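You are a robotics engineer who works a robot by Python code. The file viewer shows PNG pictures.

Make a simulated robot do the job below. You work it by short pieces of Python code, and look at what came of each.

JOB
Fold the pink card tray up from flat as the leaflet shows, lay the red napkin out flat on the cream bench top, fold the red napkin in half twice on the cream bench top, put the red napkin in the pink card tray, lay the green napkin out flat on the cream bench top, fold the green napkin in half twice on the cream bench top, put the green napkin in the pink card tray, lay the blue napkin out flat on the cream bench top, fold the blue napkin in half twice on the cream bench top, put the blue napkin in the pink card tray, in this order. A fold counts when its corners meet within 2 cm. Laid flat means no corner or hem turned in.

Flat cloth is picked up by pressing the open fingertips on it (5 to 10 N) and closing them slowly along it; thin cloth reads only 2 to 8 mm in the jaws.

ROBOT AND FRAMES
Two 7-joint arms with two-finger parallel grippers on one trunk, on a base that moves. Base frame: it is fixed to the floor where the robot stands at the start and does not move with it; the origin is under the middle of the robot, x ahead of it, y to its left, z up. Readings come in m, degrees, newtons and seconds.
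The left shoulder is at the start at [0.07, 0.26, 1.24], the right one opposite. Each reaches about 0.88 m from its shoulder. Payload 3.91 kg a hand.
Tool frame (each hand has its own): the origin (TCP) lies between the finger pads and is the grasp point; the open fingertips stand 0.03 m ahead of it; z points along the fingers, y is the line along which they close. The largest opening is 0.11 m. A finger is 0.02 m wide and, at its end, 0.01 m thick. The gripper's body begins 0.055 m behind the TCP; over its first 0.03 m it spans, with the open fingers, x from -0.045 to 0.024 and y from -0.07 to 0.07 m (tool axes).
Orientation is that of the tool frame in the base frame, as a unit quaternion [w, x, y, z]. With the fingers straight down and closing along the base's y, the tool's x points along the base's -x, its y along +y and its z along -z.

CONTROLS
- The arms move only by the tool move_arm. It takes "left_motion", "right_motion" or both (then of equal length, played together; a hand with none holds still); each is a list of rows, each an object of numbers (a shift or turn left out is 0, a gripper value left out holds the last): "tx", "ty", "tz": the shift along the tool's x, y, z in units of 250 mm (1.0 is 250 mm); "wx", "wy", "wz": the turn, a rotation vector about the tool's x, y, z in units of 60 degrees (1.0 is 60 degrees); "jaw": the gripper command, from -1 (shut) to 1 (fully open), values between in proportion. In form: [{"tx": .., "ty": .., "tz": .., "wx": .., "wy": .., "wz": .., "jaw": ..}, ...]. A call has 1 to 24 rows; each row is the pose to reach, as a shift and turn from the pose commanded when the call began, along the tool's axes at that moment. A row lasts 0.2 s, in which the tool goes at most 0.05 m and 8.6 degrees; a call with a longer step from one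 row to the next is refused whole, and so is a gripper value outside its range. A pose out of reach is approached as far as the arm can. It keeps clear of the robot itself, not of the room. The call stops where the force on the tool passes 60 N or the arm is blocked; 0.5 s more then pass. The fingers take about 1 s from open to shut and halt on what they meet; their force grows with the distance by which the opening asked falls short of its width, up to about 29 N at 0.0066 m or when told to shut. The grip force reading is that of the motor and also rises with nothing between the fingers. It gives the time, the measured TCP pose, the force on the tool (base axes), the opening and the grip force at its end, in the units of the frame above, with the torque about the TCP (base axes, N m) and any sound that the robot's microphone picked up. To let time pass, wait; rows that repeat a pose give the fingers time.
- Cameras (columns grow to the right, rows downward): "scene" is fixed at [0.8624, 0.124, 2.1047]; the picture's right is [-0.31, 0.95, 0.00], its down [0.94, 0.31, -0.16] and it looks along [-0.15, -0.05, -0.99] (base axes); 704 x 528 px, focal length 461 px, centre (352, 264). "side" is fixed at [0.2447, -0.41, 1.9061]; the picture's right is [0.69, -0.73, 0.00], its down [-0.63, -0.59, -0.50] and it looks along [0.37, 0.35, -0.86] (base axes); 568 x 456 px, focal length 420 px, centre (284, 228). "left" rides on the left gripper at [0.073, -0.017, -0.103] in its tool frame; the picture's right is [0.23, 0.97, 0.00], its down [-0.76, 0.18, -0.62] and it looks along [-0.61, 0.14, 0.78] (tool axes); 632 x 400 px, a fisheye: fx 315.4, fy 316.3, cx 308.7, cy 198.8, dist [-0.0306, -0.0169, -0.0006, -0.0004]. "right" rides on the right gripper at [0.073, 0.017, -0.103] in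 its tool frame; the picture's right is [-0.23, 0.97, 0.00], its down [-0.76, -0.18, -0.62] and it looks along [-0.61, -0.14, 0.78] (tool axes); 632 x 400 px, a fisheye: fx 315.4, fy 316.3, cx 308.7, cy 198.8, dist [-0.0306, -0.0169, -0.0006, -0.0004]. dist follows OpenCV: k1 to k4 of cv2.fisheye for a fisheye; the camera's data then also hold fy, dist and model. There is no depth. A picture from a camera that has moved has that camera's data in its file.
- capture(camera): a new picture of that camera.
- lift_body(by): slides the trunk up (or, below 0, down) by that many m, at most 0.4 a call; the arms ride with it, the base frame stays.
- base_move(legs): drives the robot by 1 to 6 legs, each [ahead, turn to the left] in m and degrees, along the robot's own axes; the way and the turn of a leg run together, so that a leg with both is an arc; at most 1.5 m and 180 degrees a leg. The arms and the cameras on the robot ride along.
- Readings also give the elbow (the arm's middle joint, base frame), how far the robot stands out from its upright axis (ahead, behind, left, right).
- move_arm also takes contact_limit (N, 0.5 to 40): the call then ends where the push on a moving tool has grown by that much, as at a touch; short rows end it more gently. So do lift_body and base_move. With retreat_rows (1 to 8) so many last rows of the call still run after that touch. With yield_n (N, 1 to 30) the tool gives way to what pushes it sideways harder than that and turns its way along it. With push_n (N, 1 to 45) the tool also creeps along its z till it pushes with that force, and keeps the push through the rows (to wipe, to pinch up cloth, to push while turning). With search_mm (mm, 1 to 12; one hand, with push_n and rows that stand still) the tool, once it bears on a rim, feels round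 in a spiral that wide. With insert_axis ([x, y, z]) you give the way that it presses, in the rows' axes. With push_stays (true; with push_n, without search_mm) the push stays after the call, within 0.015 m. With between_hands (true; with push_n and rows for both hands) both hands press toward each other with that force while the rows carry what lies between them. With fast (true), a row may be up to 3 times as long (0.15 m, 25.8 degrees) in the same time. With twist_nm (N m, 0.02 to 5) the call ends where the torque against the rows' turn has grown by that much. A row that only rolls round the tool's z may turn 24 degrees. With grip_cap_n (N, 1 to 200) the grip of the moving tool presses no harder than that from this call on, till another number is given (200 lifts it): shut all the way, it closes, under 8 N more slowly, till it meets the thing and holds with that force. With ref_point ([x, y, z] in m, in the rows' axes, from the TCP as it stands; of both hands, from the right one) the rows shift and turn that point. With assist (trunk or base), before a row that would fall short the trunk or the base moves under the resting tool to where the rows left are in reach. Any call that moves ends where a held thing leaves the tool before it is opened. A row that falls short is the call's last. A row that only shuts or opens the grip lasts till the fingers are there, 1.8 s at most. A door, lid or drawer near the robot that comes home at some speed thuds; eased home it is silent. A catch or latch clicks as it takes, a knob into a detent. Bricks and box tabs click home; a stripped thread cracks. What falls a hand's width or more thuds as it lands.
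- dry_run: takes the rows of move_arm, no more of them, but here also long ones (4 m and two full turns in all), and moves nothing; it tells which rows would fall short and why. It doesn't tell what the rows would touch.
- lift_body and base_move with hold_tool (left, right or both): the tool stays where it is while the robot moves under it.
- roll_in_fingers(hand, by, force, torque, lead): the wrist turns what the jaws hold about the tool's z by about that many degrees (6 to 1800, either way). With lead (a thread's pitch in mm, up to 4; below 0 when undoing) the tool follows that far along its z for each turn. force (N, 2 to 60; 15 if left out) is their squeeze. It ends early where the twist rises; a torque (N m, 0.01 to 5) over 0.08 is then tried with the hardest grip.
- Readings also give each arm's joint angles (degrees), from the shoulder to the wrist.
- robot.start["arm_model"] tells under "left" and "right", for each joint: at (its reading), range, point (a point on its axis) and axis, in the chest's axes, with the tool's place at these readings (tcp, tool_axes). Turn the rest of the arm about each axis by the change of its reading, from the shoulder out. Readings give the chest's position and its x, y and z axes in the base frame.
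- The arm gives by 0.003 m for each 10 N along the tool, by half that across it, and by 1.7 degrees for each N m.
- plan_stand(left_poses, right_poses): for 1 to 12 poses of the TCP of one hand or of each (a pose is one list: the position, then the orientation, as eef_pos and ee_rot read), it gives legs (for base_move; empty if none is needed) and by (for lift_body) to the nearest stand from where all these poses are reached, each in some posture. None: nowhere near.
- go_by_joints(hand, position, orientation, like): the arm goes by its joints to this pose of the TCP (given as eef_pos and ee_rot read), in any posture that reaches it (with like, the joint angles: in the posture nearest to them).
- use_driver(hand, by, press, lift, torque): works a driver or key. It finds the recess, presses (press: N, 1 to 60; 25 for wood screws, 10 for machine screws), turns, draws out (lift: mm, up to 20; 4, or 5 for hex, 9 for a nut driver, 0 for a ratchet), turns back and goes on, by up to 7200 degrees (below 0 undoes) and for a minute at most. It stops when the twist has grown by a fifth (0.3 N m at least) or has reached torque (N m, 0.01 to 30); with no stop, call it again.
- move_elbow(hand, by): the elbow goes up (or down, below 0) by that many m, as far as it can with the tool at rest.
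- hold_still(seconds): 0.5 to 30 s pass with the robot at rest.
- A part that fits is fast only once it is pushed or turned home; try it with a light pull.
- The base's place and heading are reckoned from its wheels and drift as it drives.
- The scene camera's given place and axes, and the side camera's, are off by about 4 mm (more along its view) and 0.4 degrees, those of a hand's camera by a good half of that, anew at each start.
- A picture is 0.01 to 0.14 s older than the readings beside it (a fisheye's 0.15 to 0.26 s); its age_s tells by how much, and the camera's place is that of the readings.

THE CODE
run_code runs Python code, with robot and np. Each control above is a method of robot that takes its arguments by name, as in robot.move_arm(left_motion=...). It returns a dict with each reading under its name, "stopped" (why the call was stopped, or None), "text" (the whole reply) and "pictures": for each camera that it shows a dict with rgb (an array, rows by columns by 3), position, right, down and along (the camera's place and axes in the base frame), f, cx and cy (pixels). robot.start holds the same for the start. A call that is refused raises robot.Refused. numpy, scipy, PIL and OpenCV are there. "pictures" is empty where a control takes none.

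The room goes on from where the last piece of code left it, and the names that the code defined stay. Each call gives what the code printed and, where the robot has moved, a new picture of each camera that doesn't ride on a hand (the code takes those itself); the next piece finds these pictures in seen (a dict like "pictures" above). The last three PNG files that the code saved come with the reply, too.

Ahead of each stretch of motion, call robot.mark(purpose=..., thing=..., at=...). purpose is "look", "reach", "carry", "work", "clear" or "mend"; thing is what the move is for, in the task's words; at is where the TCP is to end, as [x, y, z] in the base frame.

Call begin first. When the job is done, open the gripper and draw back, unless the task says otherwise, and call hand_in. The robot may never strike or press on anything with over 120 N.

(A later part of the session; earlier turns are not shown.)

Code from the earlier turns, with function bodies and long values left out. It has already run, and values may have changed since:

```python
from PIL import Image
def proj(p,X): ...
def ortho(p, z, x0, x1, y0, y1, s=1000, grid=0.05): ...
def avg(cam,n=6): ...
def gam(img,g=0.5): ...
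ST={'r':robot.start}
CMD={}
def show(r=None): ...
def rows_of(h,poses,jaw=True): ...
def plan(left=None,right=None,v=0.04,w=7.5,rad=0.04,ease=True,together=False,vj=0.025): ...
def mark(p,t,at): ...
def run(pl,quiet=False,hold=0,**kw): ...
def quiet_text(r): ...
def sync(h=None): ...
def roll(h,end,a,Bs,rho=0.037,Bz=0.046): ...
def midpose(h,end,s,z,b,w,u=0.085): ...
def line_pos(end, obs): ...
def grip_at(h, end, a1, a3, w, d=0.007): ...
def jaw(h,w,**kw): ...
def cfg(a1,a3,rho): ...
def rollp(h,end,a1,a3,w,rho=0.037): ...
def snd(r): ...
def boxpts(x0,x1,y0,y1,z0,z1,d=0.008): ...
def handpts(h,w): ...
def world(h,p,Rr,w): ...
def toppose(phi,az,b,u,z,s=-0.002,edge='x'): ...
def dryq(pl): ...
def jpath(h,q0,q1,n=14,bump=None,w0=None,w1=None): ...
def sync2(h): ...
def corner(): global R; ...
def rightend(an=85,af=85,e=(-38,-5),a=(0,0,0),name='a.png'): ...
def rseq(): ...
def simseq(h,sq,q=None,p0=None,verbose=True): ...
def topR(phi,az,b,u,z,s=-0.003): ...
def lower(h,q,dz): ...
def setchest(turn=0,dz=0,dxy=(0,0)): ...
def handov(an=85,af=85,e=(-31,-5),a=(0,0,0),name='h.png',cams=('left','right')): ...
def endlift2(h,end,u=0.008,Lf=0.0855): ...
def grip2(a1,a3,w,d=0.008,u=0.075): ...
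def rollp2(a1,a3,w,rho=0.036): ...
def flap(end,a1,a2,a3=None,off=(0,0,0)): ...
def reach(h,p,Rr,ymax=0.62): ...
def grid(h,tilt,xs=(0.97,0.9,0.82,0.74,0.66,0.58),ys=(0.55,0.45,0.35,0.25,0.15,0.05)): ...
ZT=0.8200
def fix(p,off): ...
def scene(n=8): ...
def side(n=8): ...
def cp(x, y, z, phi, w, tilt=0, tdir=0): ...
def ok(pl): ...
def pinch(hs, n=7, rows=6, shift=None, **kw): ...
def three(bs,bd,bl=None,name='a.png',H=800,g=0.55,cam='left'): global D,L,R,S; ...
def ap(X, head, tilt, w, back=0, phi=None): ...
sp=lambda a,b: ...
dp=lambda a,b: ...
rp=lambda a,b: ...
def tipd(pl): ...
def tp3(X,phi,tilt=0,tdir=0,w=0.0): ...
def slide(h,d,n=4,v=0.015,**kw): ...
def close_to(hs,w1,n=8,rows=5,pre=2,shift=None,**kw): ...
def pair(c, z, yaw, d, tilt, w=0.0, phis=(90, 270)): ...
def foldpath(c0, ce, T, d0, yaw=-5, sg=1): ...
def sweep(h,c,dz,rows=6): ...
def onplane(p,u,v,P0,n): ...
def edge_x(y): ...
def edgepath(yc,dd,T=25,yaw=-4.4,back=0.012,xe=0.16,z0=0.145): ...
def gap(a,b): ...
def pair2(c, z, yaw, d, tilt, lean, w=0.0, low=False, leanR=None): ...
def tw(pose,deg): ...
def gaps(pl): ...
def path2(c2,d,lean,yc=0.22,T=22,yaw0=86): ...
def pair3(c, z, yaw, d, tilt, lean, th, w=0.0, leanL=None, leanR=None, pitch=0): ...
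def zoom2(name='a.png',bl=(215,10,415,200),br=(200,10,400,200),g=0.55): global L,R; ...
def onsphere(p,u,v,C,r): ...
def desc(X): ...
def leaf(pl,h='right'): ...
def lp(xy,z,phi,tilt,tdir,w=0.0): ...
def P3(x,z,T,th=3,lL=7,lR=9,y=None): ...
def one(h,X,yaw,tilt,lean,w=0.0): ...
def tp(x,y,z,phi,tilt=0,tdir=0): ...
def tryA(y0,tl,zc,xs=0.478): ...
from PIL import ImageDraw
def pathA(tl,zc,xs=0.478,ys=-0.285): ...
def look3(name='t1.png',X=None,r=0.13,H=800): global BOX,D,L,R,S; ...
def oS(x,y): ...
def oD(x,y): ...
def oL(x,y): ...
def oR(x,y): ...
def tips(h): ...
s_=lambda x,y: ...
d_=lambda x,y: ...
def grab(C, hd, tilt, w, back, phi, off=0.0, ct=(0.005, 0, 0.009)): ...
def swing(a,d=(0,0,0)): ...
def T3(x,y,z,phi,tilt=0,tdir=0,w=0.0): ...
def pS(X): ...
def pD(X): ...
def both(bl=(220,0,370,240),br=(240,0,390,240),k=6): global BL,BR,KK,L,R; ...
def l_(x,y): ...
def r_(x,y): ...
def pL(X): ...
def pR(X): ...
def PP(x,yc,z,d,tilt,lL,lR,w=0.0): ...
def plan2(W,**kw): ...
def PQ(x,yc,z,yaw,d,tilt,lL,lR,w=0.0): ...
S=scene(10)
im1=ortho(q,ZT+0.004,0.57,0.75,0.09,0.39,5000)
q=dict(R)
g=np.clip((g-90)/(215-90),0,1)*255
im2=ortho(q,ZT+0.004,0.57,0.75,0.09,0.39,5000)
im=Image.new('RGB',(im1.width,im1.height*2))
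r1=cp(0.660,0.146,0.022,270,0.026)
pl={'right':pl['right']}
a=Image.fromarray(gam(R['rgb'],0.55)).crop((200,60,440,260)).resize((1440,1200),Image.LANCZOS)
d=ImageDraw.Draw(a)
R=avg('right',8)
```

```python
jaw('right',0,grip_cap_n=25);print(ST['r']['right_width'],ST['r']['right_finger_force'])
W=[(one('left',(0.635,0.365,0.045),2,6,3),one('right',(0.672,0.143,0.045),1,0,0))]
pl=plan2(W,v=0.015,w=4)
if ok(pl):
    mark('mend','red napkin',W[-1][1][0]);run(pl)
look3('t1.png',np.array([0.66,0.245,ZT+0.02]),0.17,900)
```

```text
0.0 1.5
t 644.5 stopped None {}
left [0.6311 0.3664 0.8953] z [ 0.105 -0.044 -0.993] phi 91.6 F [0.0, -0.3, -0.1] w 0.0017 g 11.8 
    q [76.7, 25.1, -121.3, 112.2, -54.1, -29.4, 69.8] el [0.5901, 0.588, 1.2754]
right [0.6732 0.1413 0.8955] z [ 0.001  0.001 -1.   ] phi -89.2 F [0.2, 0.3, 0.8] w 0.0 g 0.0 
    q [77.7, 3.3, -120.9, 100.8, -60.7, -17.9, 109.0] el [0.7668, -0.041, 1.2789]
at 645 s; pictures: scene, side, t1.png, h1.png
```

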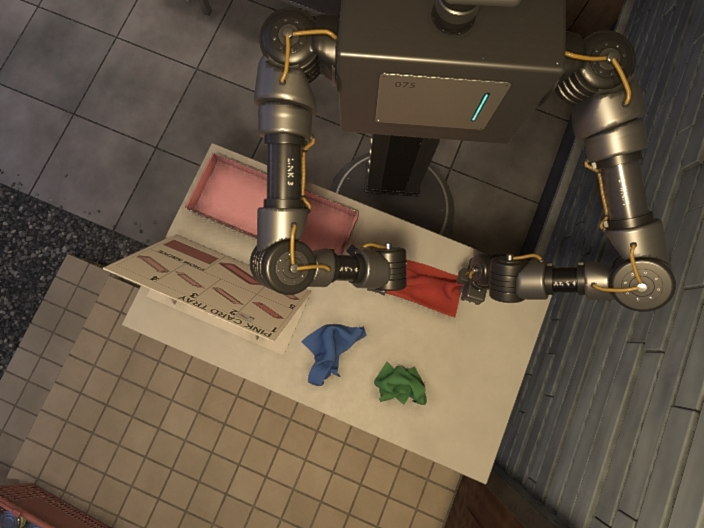

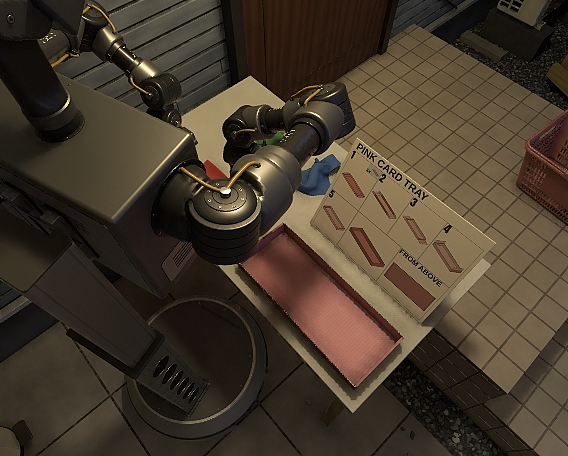

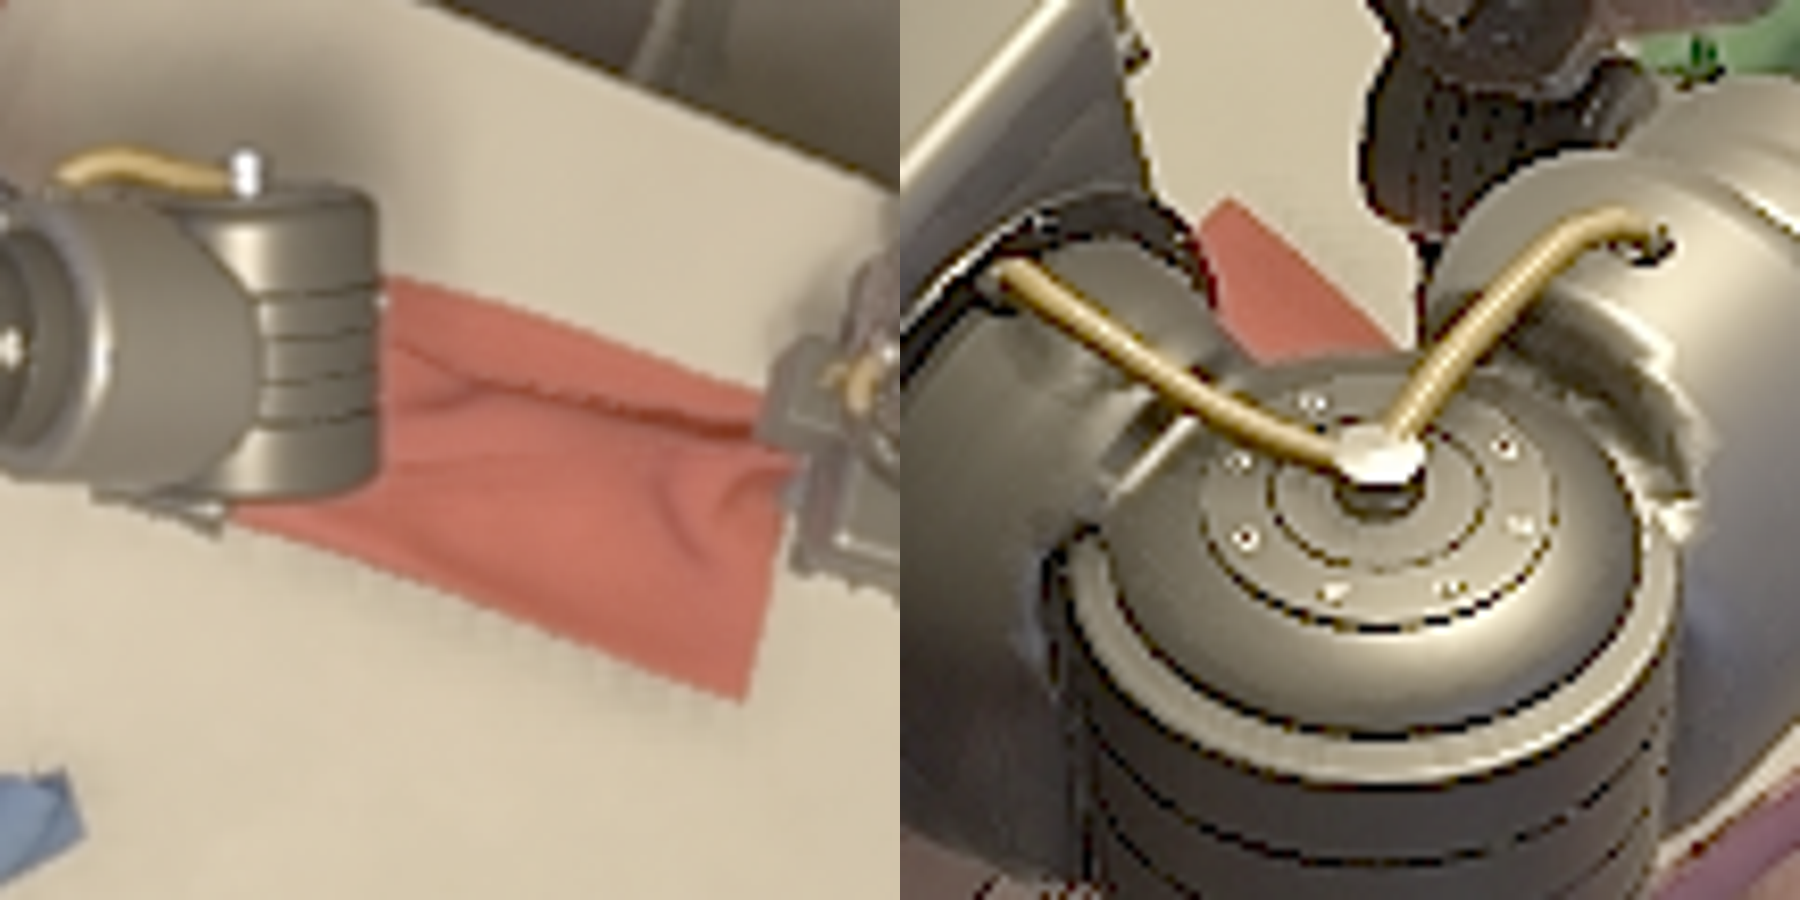

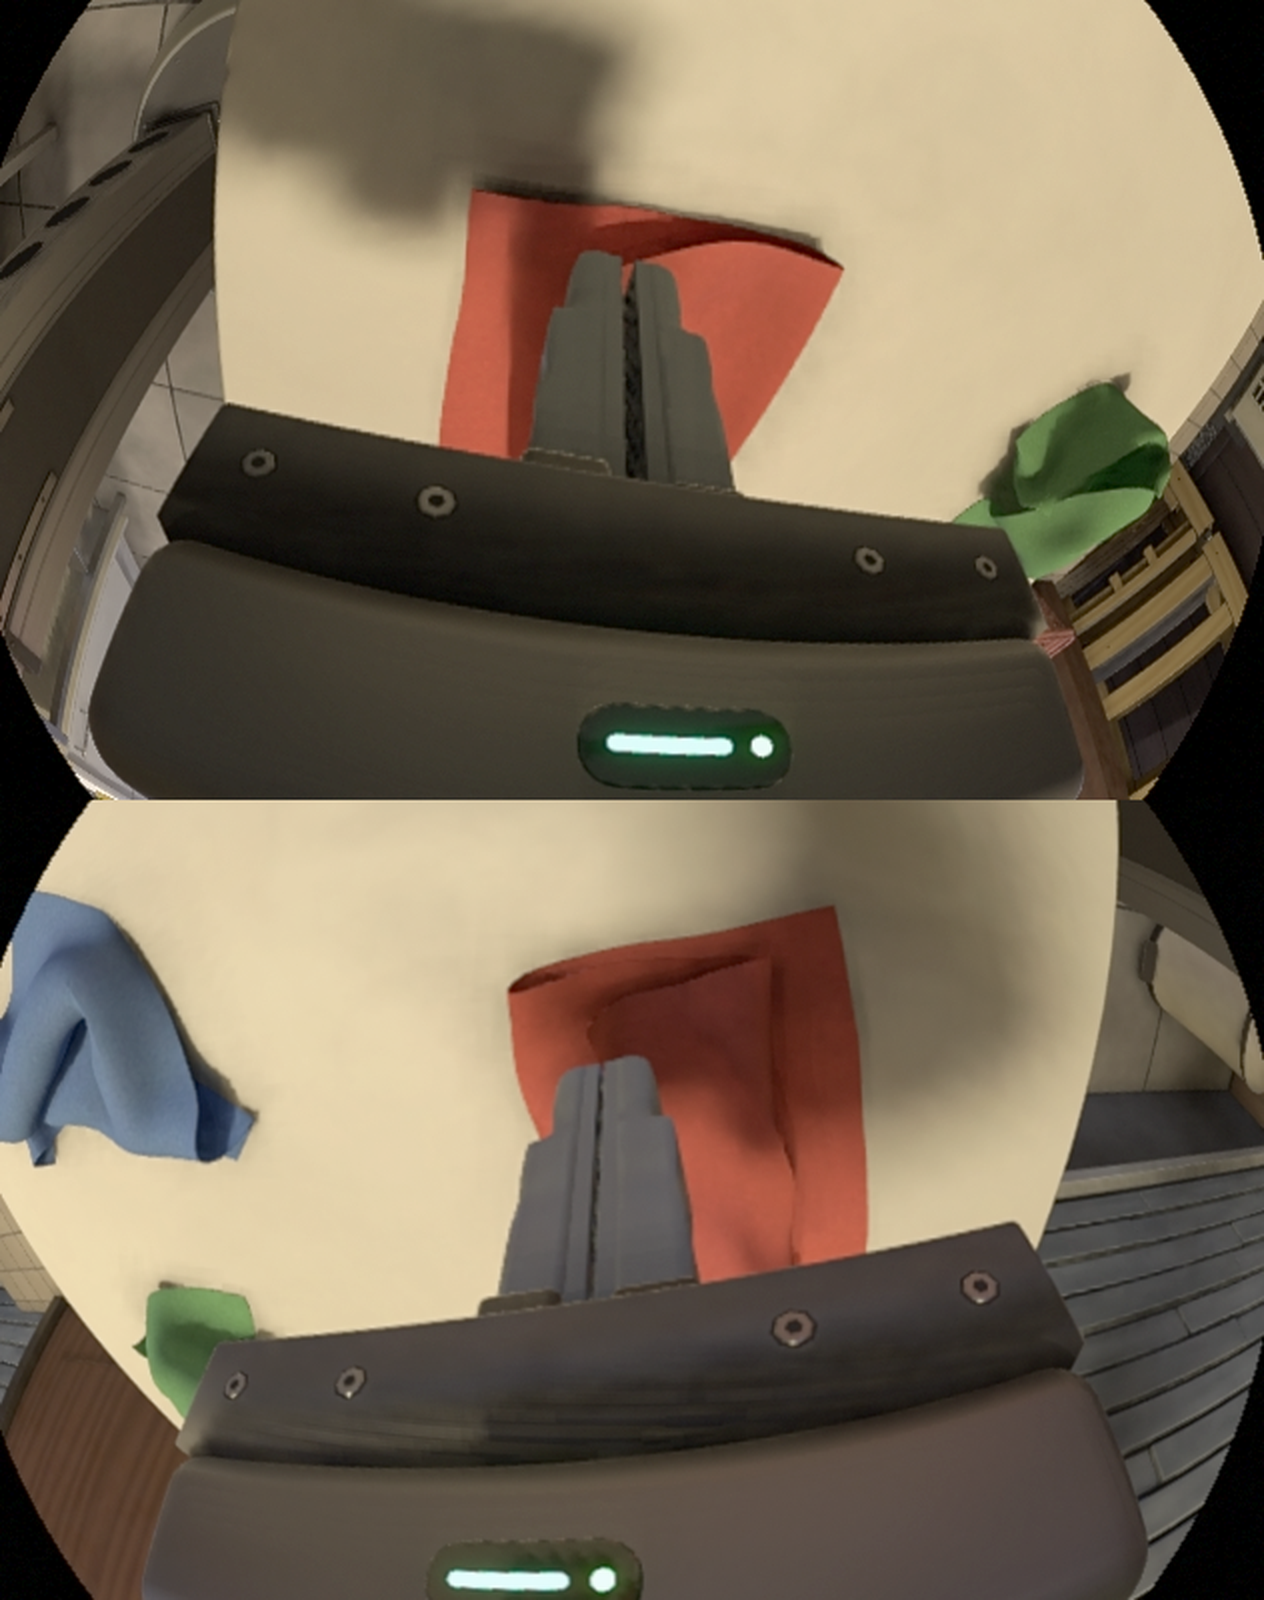

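```python
r1=cp(0.657,0.172,0.024,356,0.046);l1=one('left',(0.635,0.352,0.035),2,6,3)
pl=plan(left=[l1],right=[r1],v=0.025,w=8);print(gaps(pl),leaf(pl))
if ok(pl):
    mark('mend','red napkin',r1[0]);run(pl,grip_cap_n=200)
R=avg('right',10)
a=Image.fromarray(gam(R['rgb'],0.55)).crop((160,20,480,260)).resize((1600,1200),Image.LANCZOS);d=ImageDraw.Draw(a)
for X in ([0.667,0.1465],[0.647,0.1465],[0.667,0.1365],[0.647,0.1365],[0.667,0.1975],[0.647,0.1975],[0.667,0.2075],[0.647,0.2075]):
    u,v=proj(R,np.array(X+[ZT+0.006]));u=(u-160)*5;v=(v-20)*5;d.ellipse([u-5,v-5,u+5,v+5],outline='cyan')
a.save('h1.png');print(tips('right'))
```

```text
0.065 0.211
t 647.9 stopped None {}
left [0.6313 0.3554 0.8866] z [ 0.108 -0.043 -0.993] phi 91.6 F [0.0, -0.8, -0.5] w 0.0015 g 29.2 
    q [75.4, 23.0, -121.1, 110.7, -54.2, -30.0, 70.6] el [0.5956, 0.576, 1.2638]
right [0.6586 0.1713 0.8746] z [-0.002 -0.004 -1.   ] phi -4.0 F [0.2, 0.6, 0.0] w 0.046 g 0.2 
    q [77.8, -4.0, -126.4, 95.4, -55.7, -15.1, 26.2] el [0.7505, 0.0043, 1.2746]
[0.6585 0.1712 0.8446]
at 648 s; pictures: scene, side, h1.png
```

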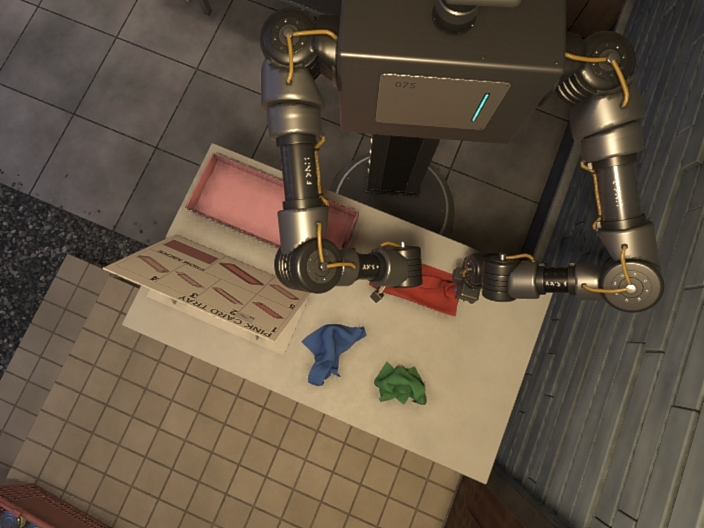

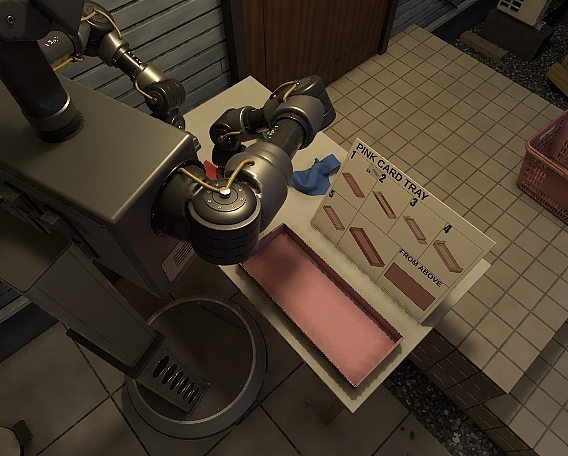

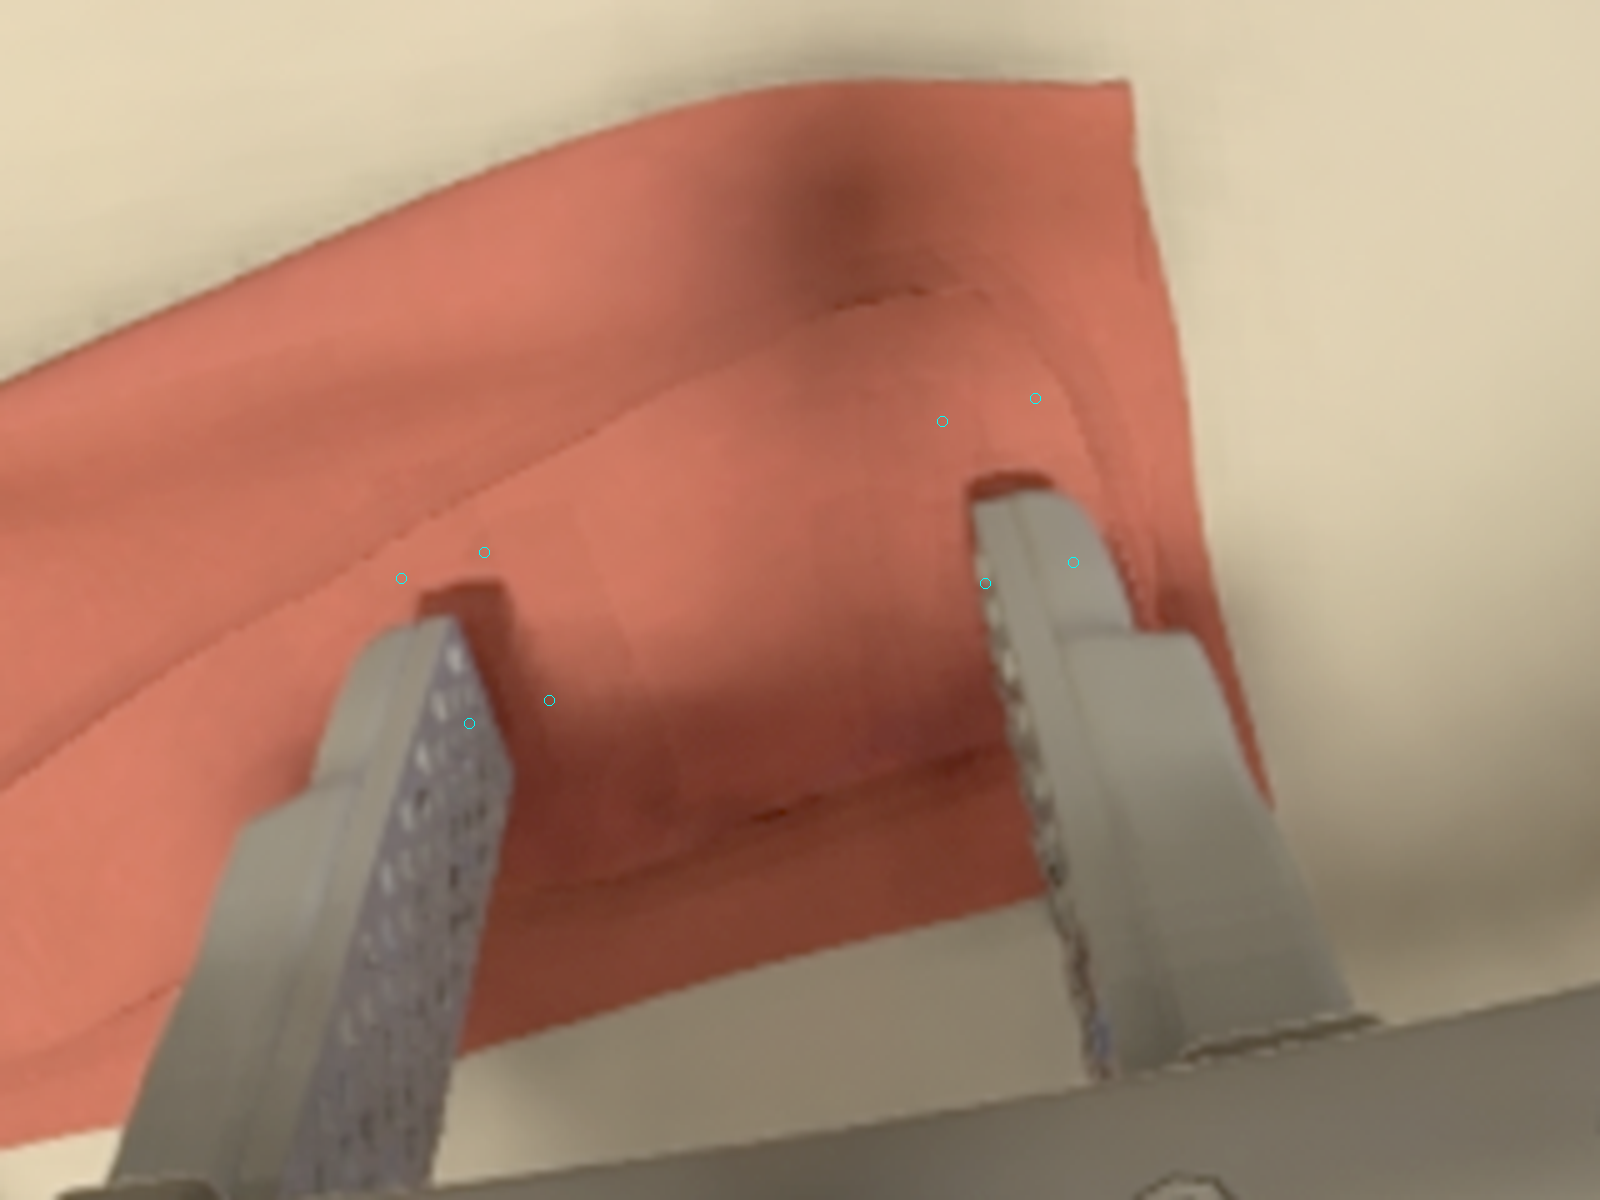

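```python
r1=cp(0.662,0.1715,0.0065,364,0.046)
mark('mend','red napkin',r1[0])
run(plan(right=[r1],v=0.012),quiet=True);print(ST['r']['right_contact_force'])
pinch('right',7,7,shift={'right':[-0.0004,0.006,0]});show()
R=avg('right',8)
Image.fromarray(gam(R['rgb'],0.5)).crop((160,20,480,260)).resize((1600,1200),Image.LANCZOS).save('h1.png');print(tips('right'))
```

```text
[0.6, 0.7, 0.0]
t 652.1 stopped None {}
left [0.6311 0.3549 0.887 ] z [ 0.108 -0.043 -0.993] phi 91.6 F [0.7, 0.3, -0.1] w 0.0015 g 29.2 
    q [75.5, 23.0, -121.0, 110.9, -54.3, -29.9, 70.7] el [0.5975, 0.5754, 1.2659]
right [0.6624 0.1759 0.8511] z [ 0.  0. -1.] phi 4.2 F [-0.8, -2.0, 9.0] w 0.002 g 28.3 
    q [74.4, -3.9, -125.8, 90.4, -55.4, -15.7, 13.6] el [0.7493, 0.0048, 1.252]
[0.6624 0.1759 0.8211]
at 652 s; pictures: scene, side, h1.png
```

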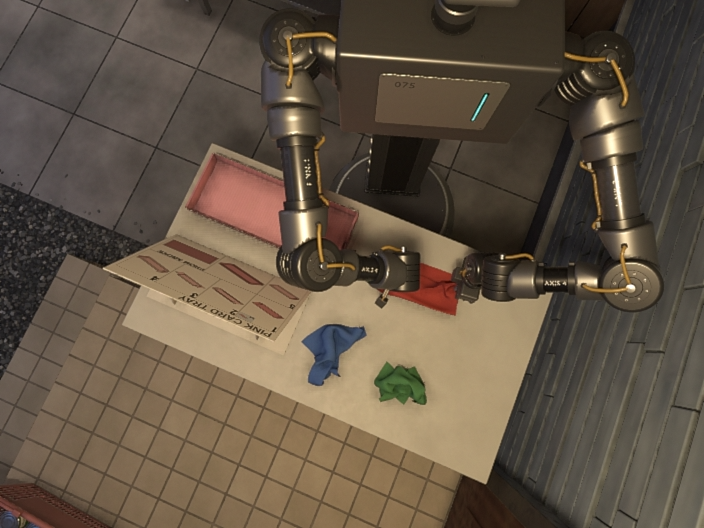

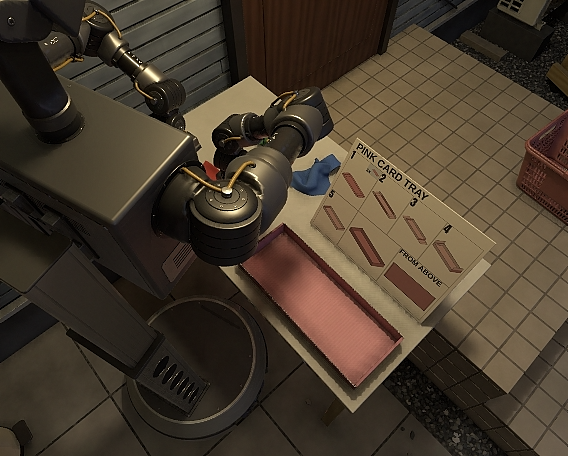

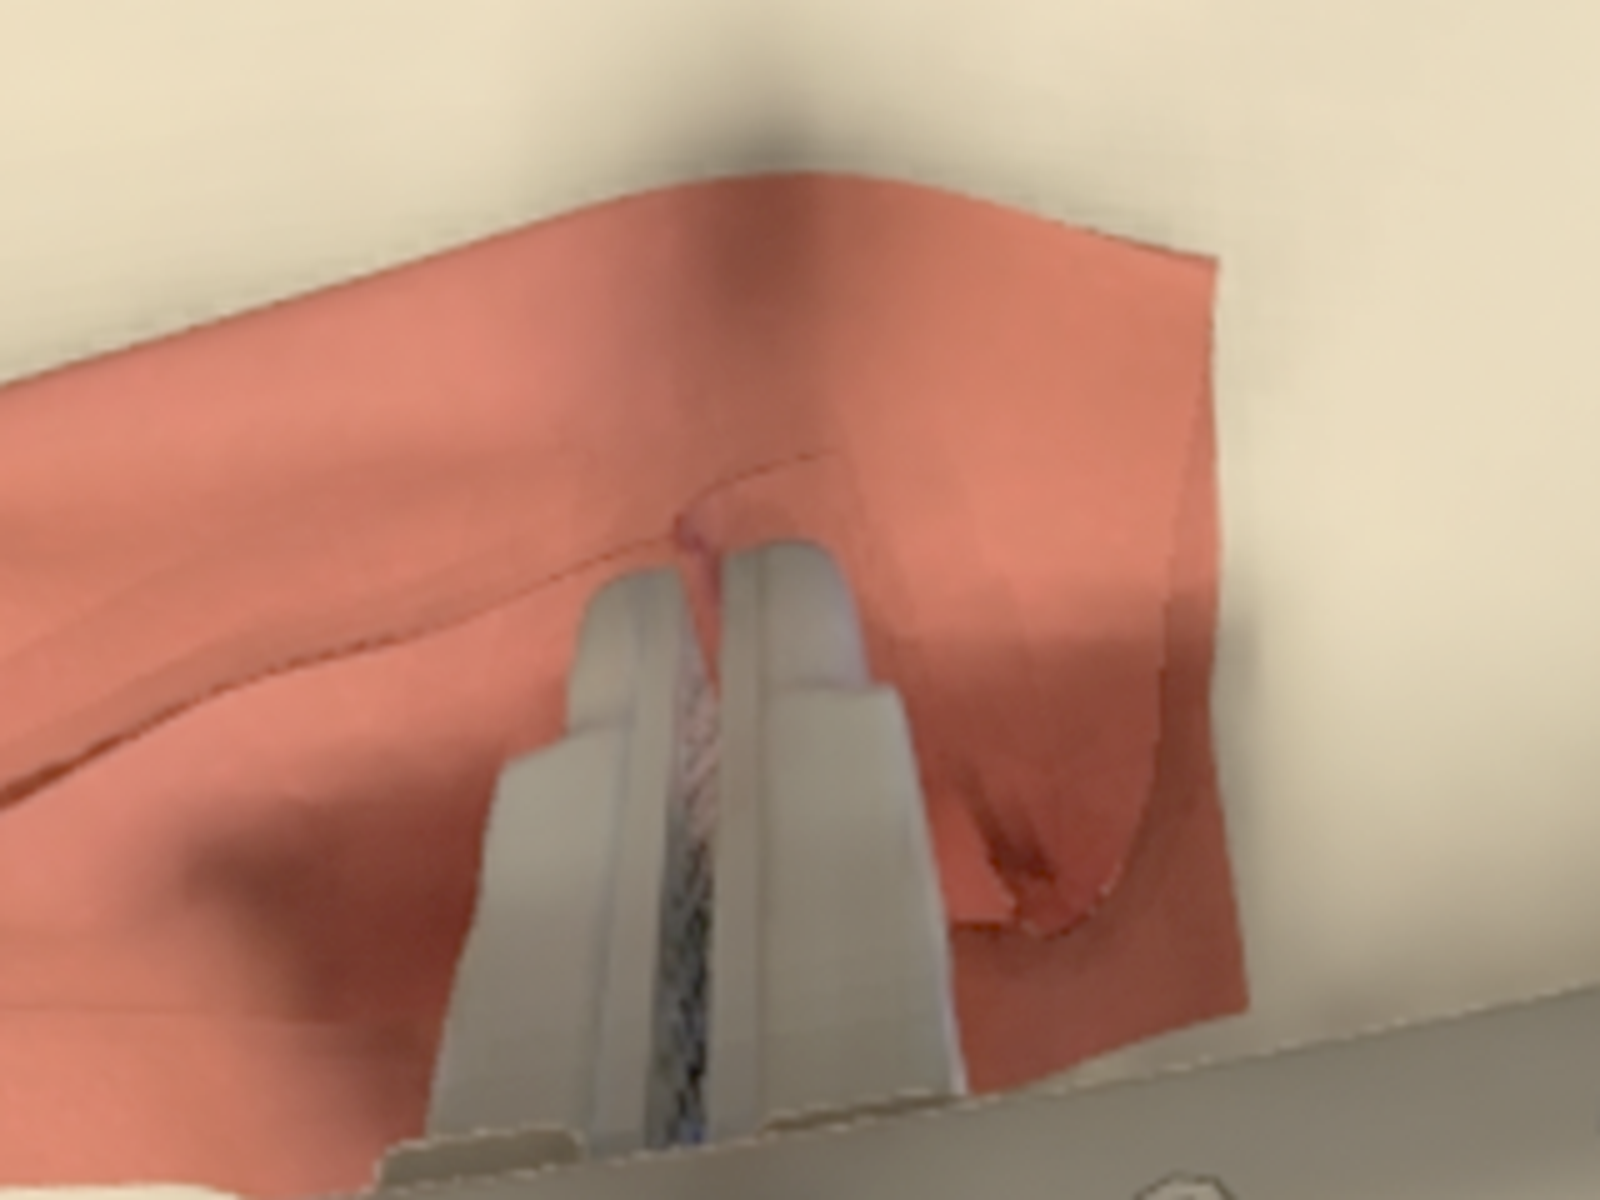

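```python
l1=one('left',(0.617,0.349,0.007),2,0,0)
pl=plan(left=[l1],v=0.015,w=4)
print(gap(l1,tuple(CMD['right'])))
mark('mend','red napkin',l1[0]+[-0.06,0.012,0])
if ok(pl): run(pl,quiet=True)
def slide2(d,n=4,v=0.015,hs=('left','right'),pre=2,**kw):
    a={};k=int(np.ceil(np.linalg.norm(d)/v))
    for h in hs:
        p,Rr,w=CMD[h];a[h+'_motion']=rows_of(h,[(p,Rr,w)]*pre+[(p+np.array(d)*(i+1)/k,Rr,w) for i in range(k)],jaw=False)
    r=robot.move_arm(**a,push_n=n,**kw);ST['r']=r
    for h in hs: sync2(h)
    if quiet_text(r): print(quiet_text(r))
d=np.array([-0.058,0.012,0])
pl=plan(left=[(CMD['left'][0]+d,CMD['left'][1],0)],right=[(CMD['right'][0]+d,CMD['right'][1],0)])
if ok(pl): slide2(d,4,0.012);show()
look3('t1.png',np.array([0.62,0.255,ZT+0.02]),0.17,900)
```

```text
0.05862207758020744
t 655.3 stopped None {}
left [0.558  0.3631 0.854 ] z [ 0.006  0.006 -1.   ] phi 91.8 F [0.6, -1.2, 2.2] w 0.0015 g 28.7 
    q [70.5, 22.4, -124.9, 114.3, -57.0, -33.5, 76.0] el [0.5888, 0.5702, 1.2322]
right [0.6043 0.1891 0.8527] z [-0.     0.002 -1.   ] phi 4.2 F [0.8, -0.2, 3.1] w 0.002 g 28.5 
    q [71.6, -8.2, -124.8, 95.1, -59.3, -20.9, 22.5] el [0.7327, 0.0276, 1.236]
at 655 s; pictures: scene, side, t1.png, h1.png
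```

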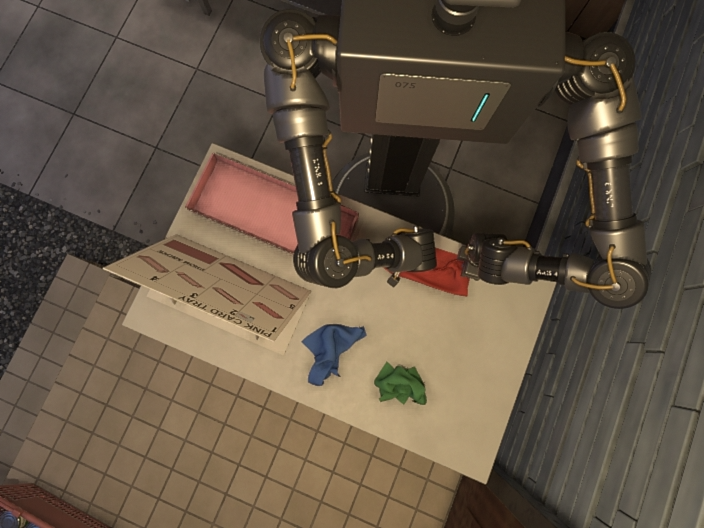

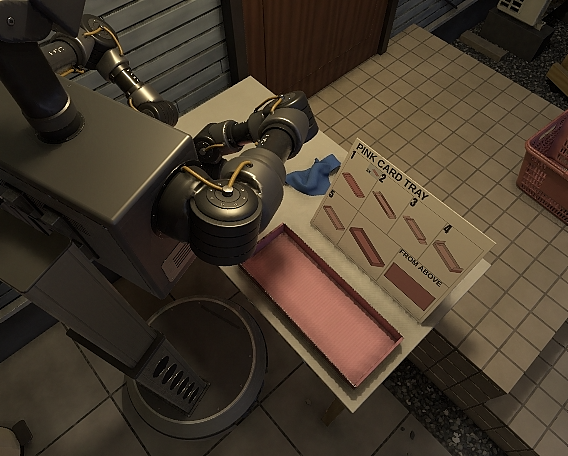

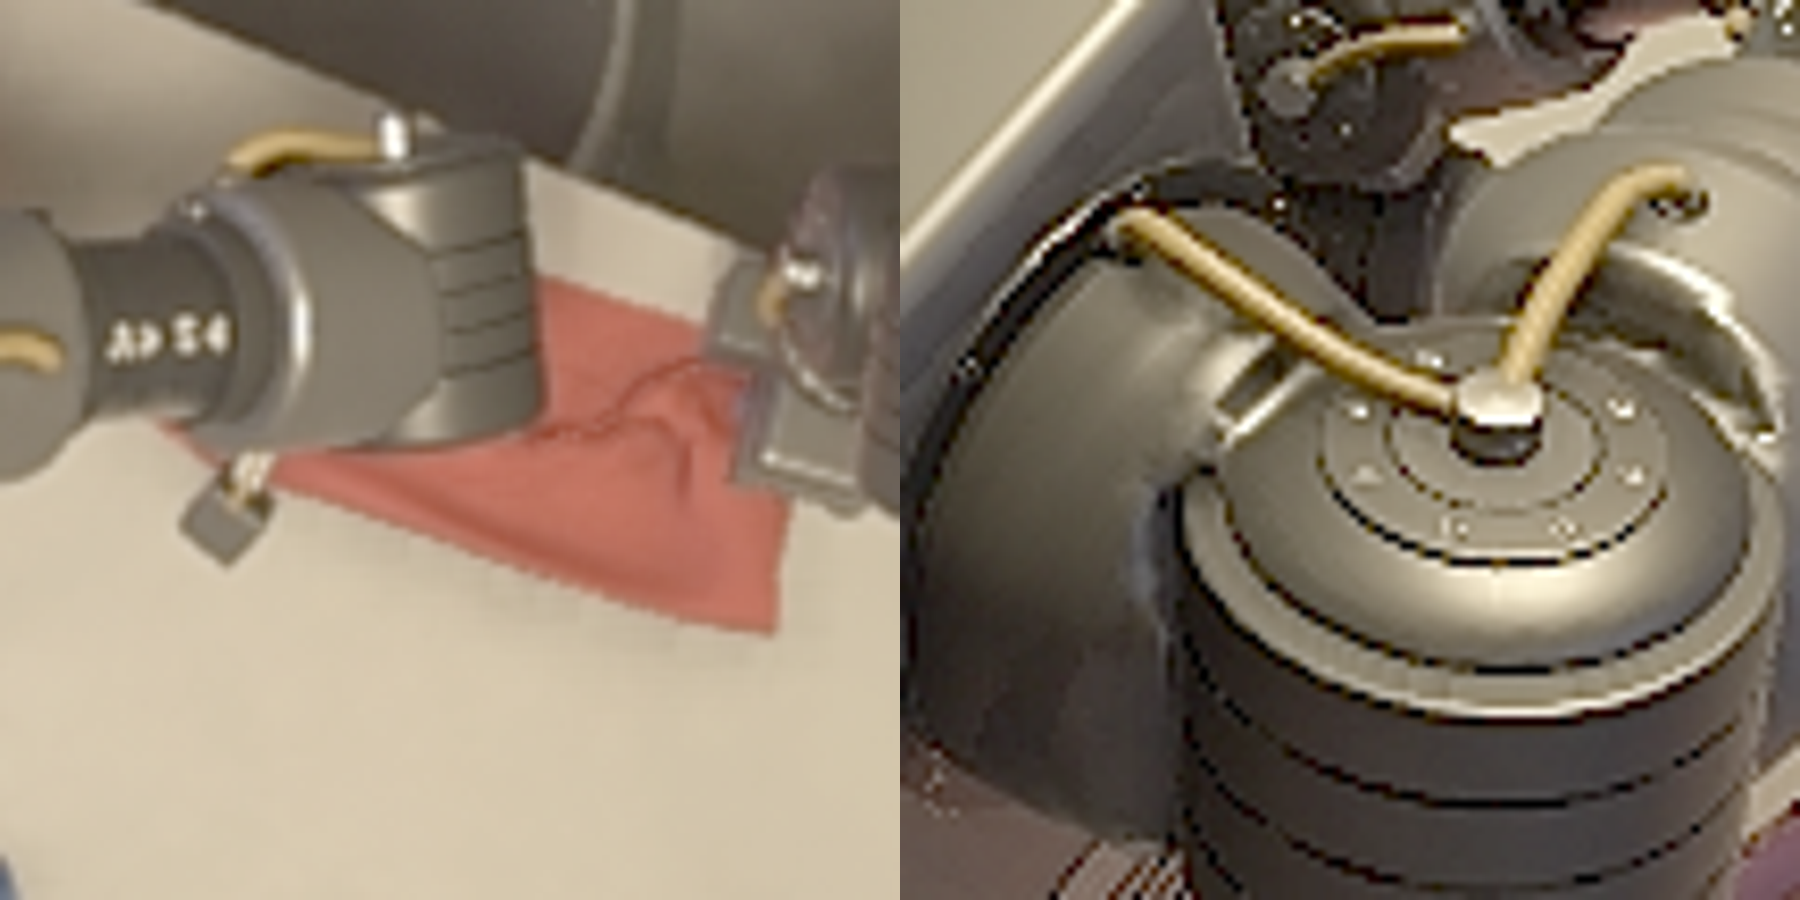

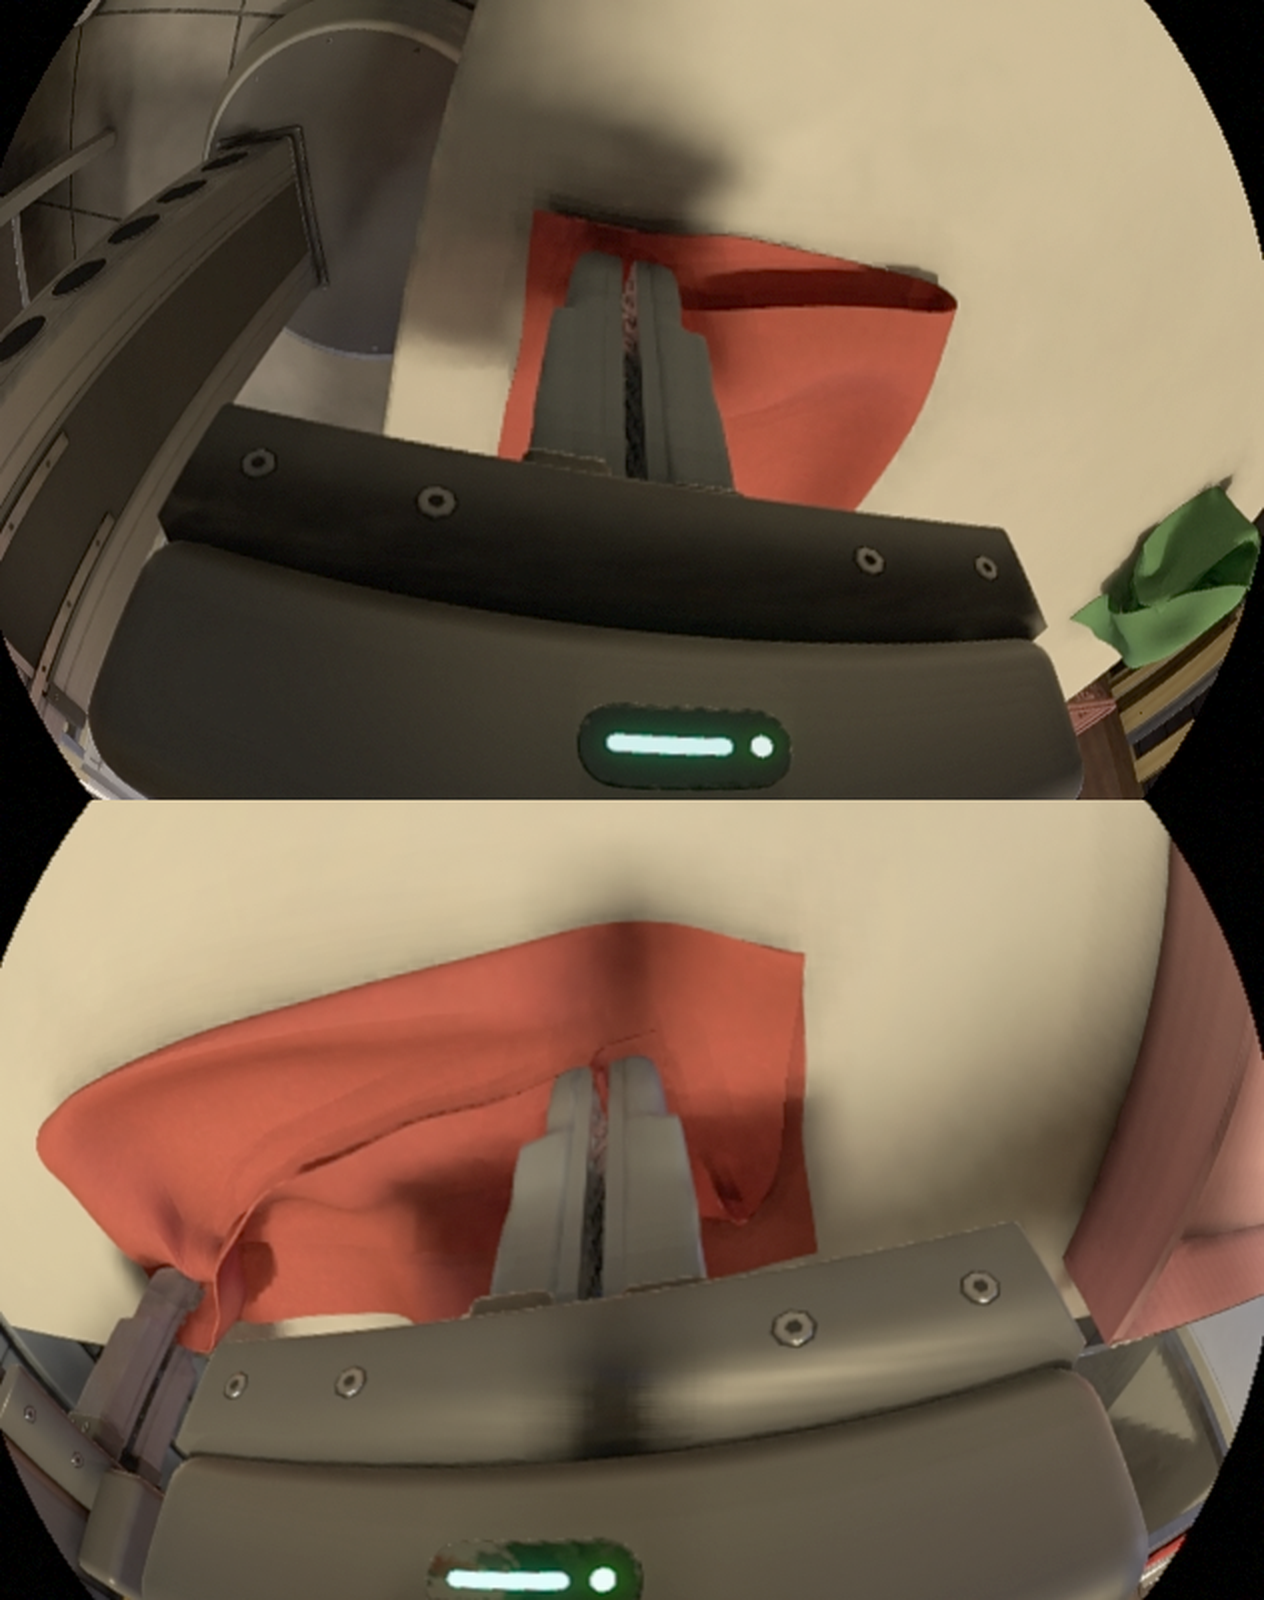

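```python
W=[(one('left',(0.583,0.364,0.06),1,0,0),cp(0.610,0.189,0.055,363,0)),
   (one('left',(0.655,0.366,0.112),0,0,0),cp(0.662,0.191,0.112,360,0)),
   (one('left',(0.735,0.370,0.055),0,5,0),cp(0.742,0.195,0.055,360,0,5,0)),
   (one('left',(0.770,0.372,0.016),0,8,0),cp(0.778,0.197,0.014,360,0))]
pl=plan2(W,v=0.025,w=5);print(gaps(pl),leaf(pl))
if ok(pl):
    mark('mend','red napkin',W[-1][0][0]);run(pl)
look3('t1.png',np.array([0.66,0.255,ZT+0.02]),0.19,900)
```

```text
0.059 0.226
t 658.6 stopped None {}
left [0.7656 0.3718 0.8647] z [ 0.137  0.002 -0.991] phi 90.2 F [-0.4, -0.2, 0.6] w 0.0015 g 29.1 
    q [76.1, 15.2, -119.9, 81.0, -50.2, -14.6, 52.6] el [0.6244, 0.5262, 1.2668]
right [0.7796 0.1958 0.8638] z [ 0.002 -0.    -1.   ] phi -0.1 F [0.0, 1.1, 0.3] w 0.002 g 27.9 
    q [76.3, -4.1, -123.6, 68.3, -54.8, -1.6, -0.3] el [0.7495, 0.0054, 1.2663]
at 659 s; pictures: scene, side, t1.png, h1.png
```

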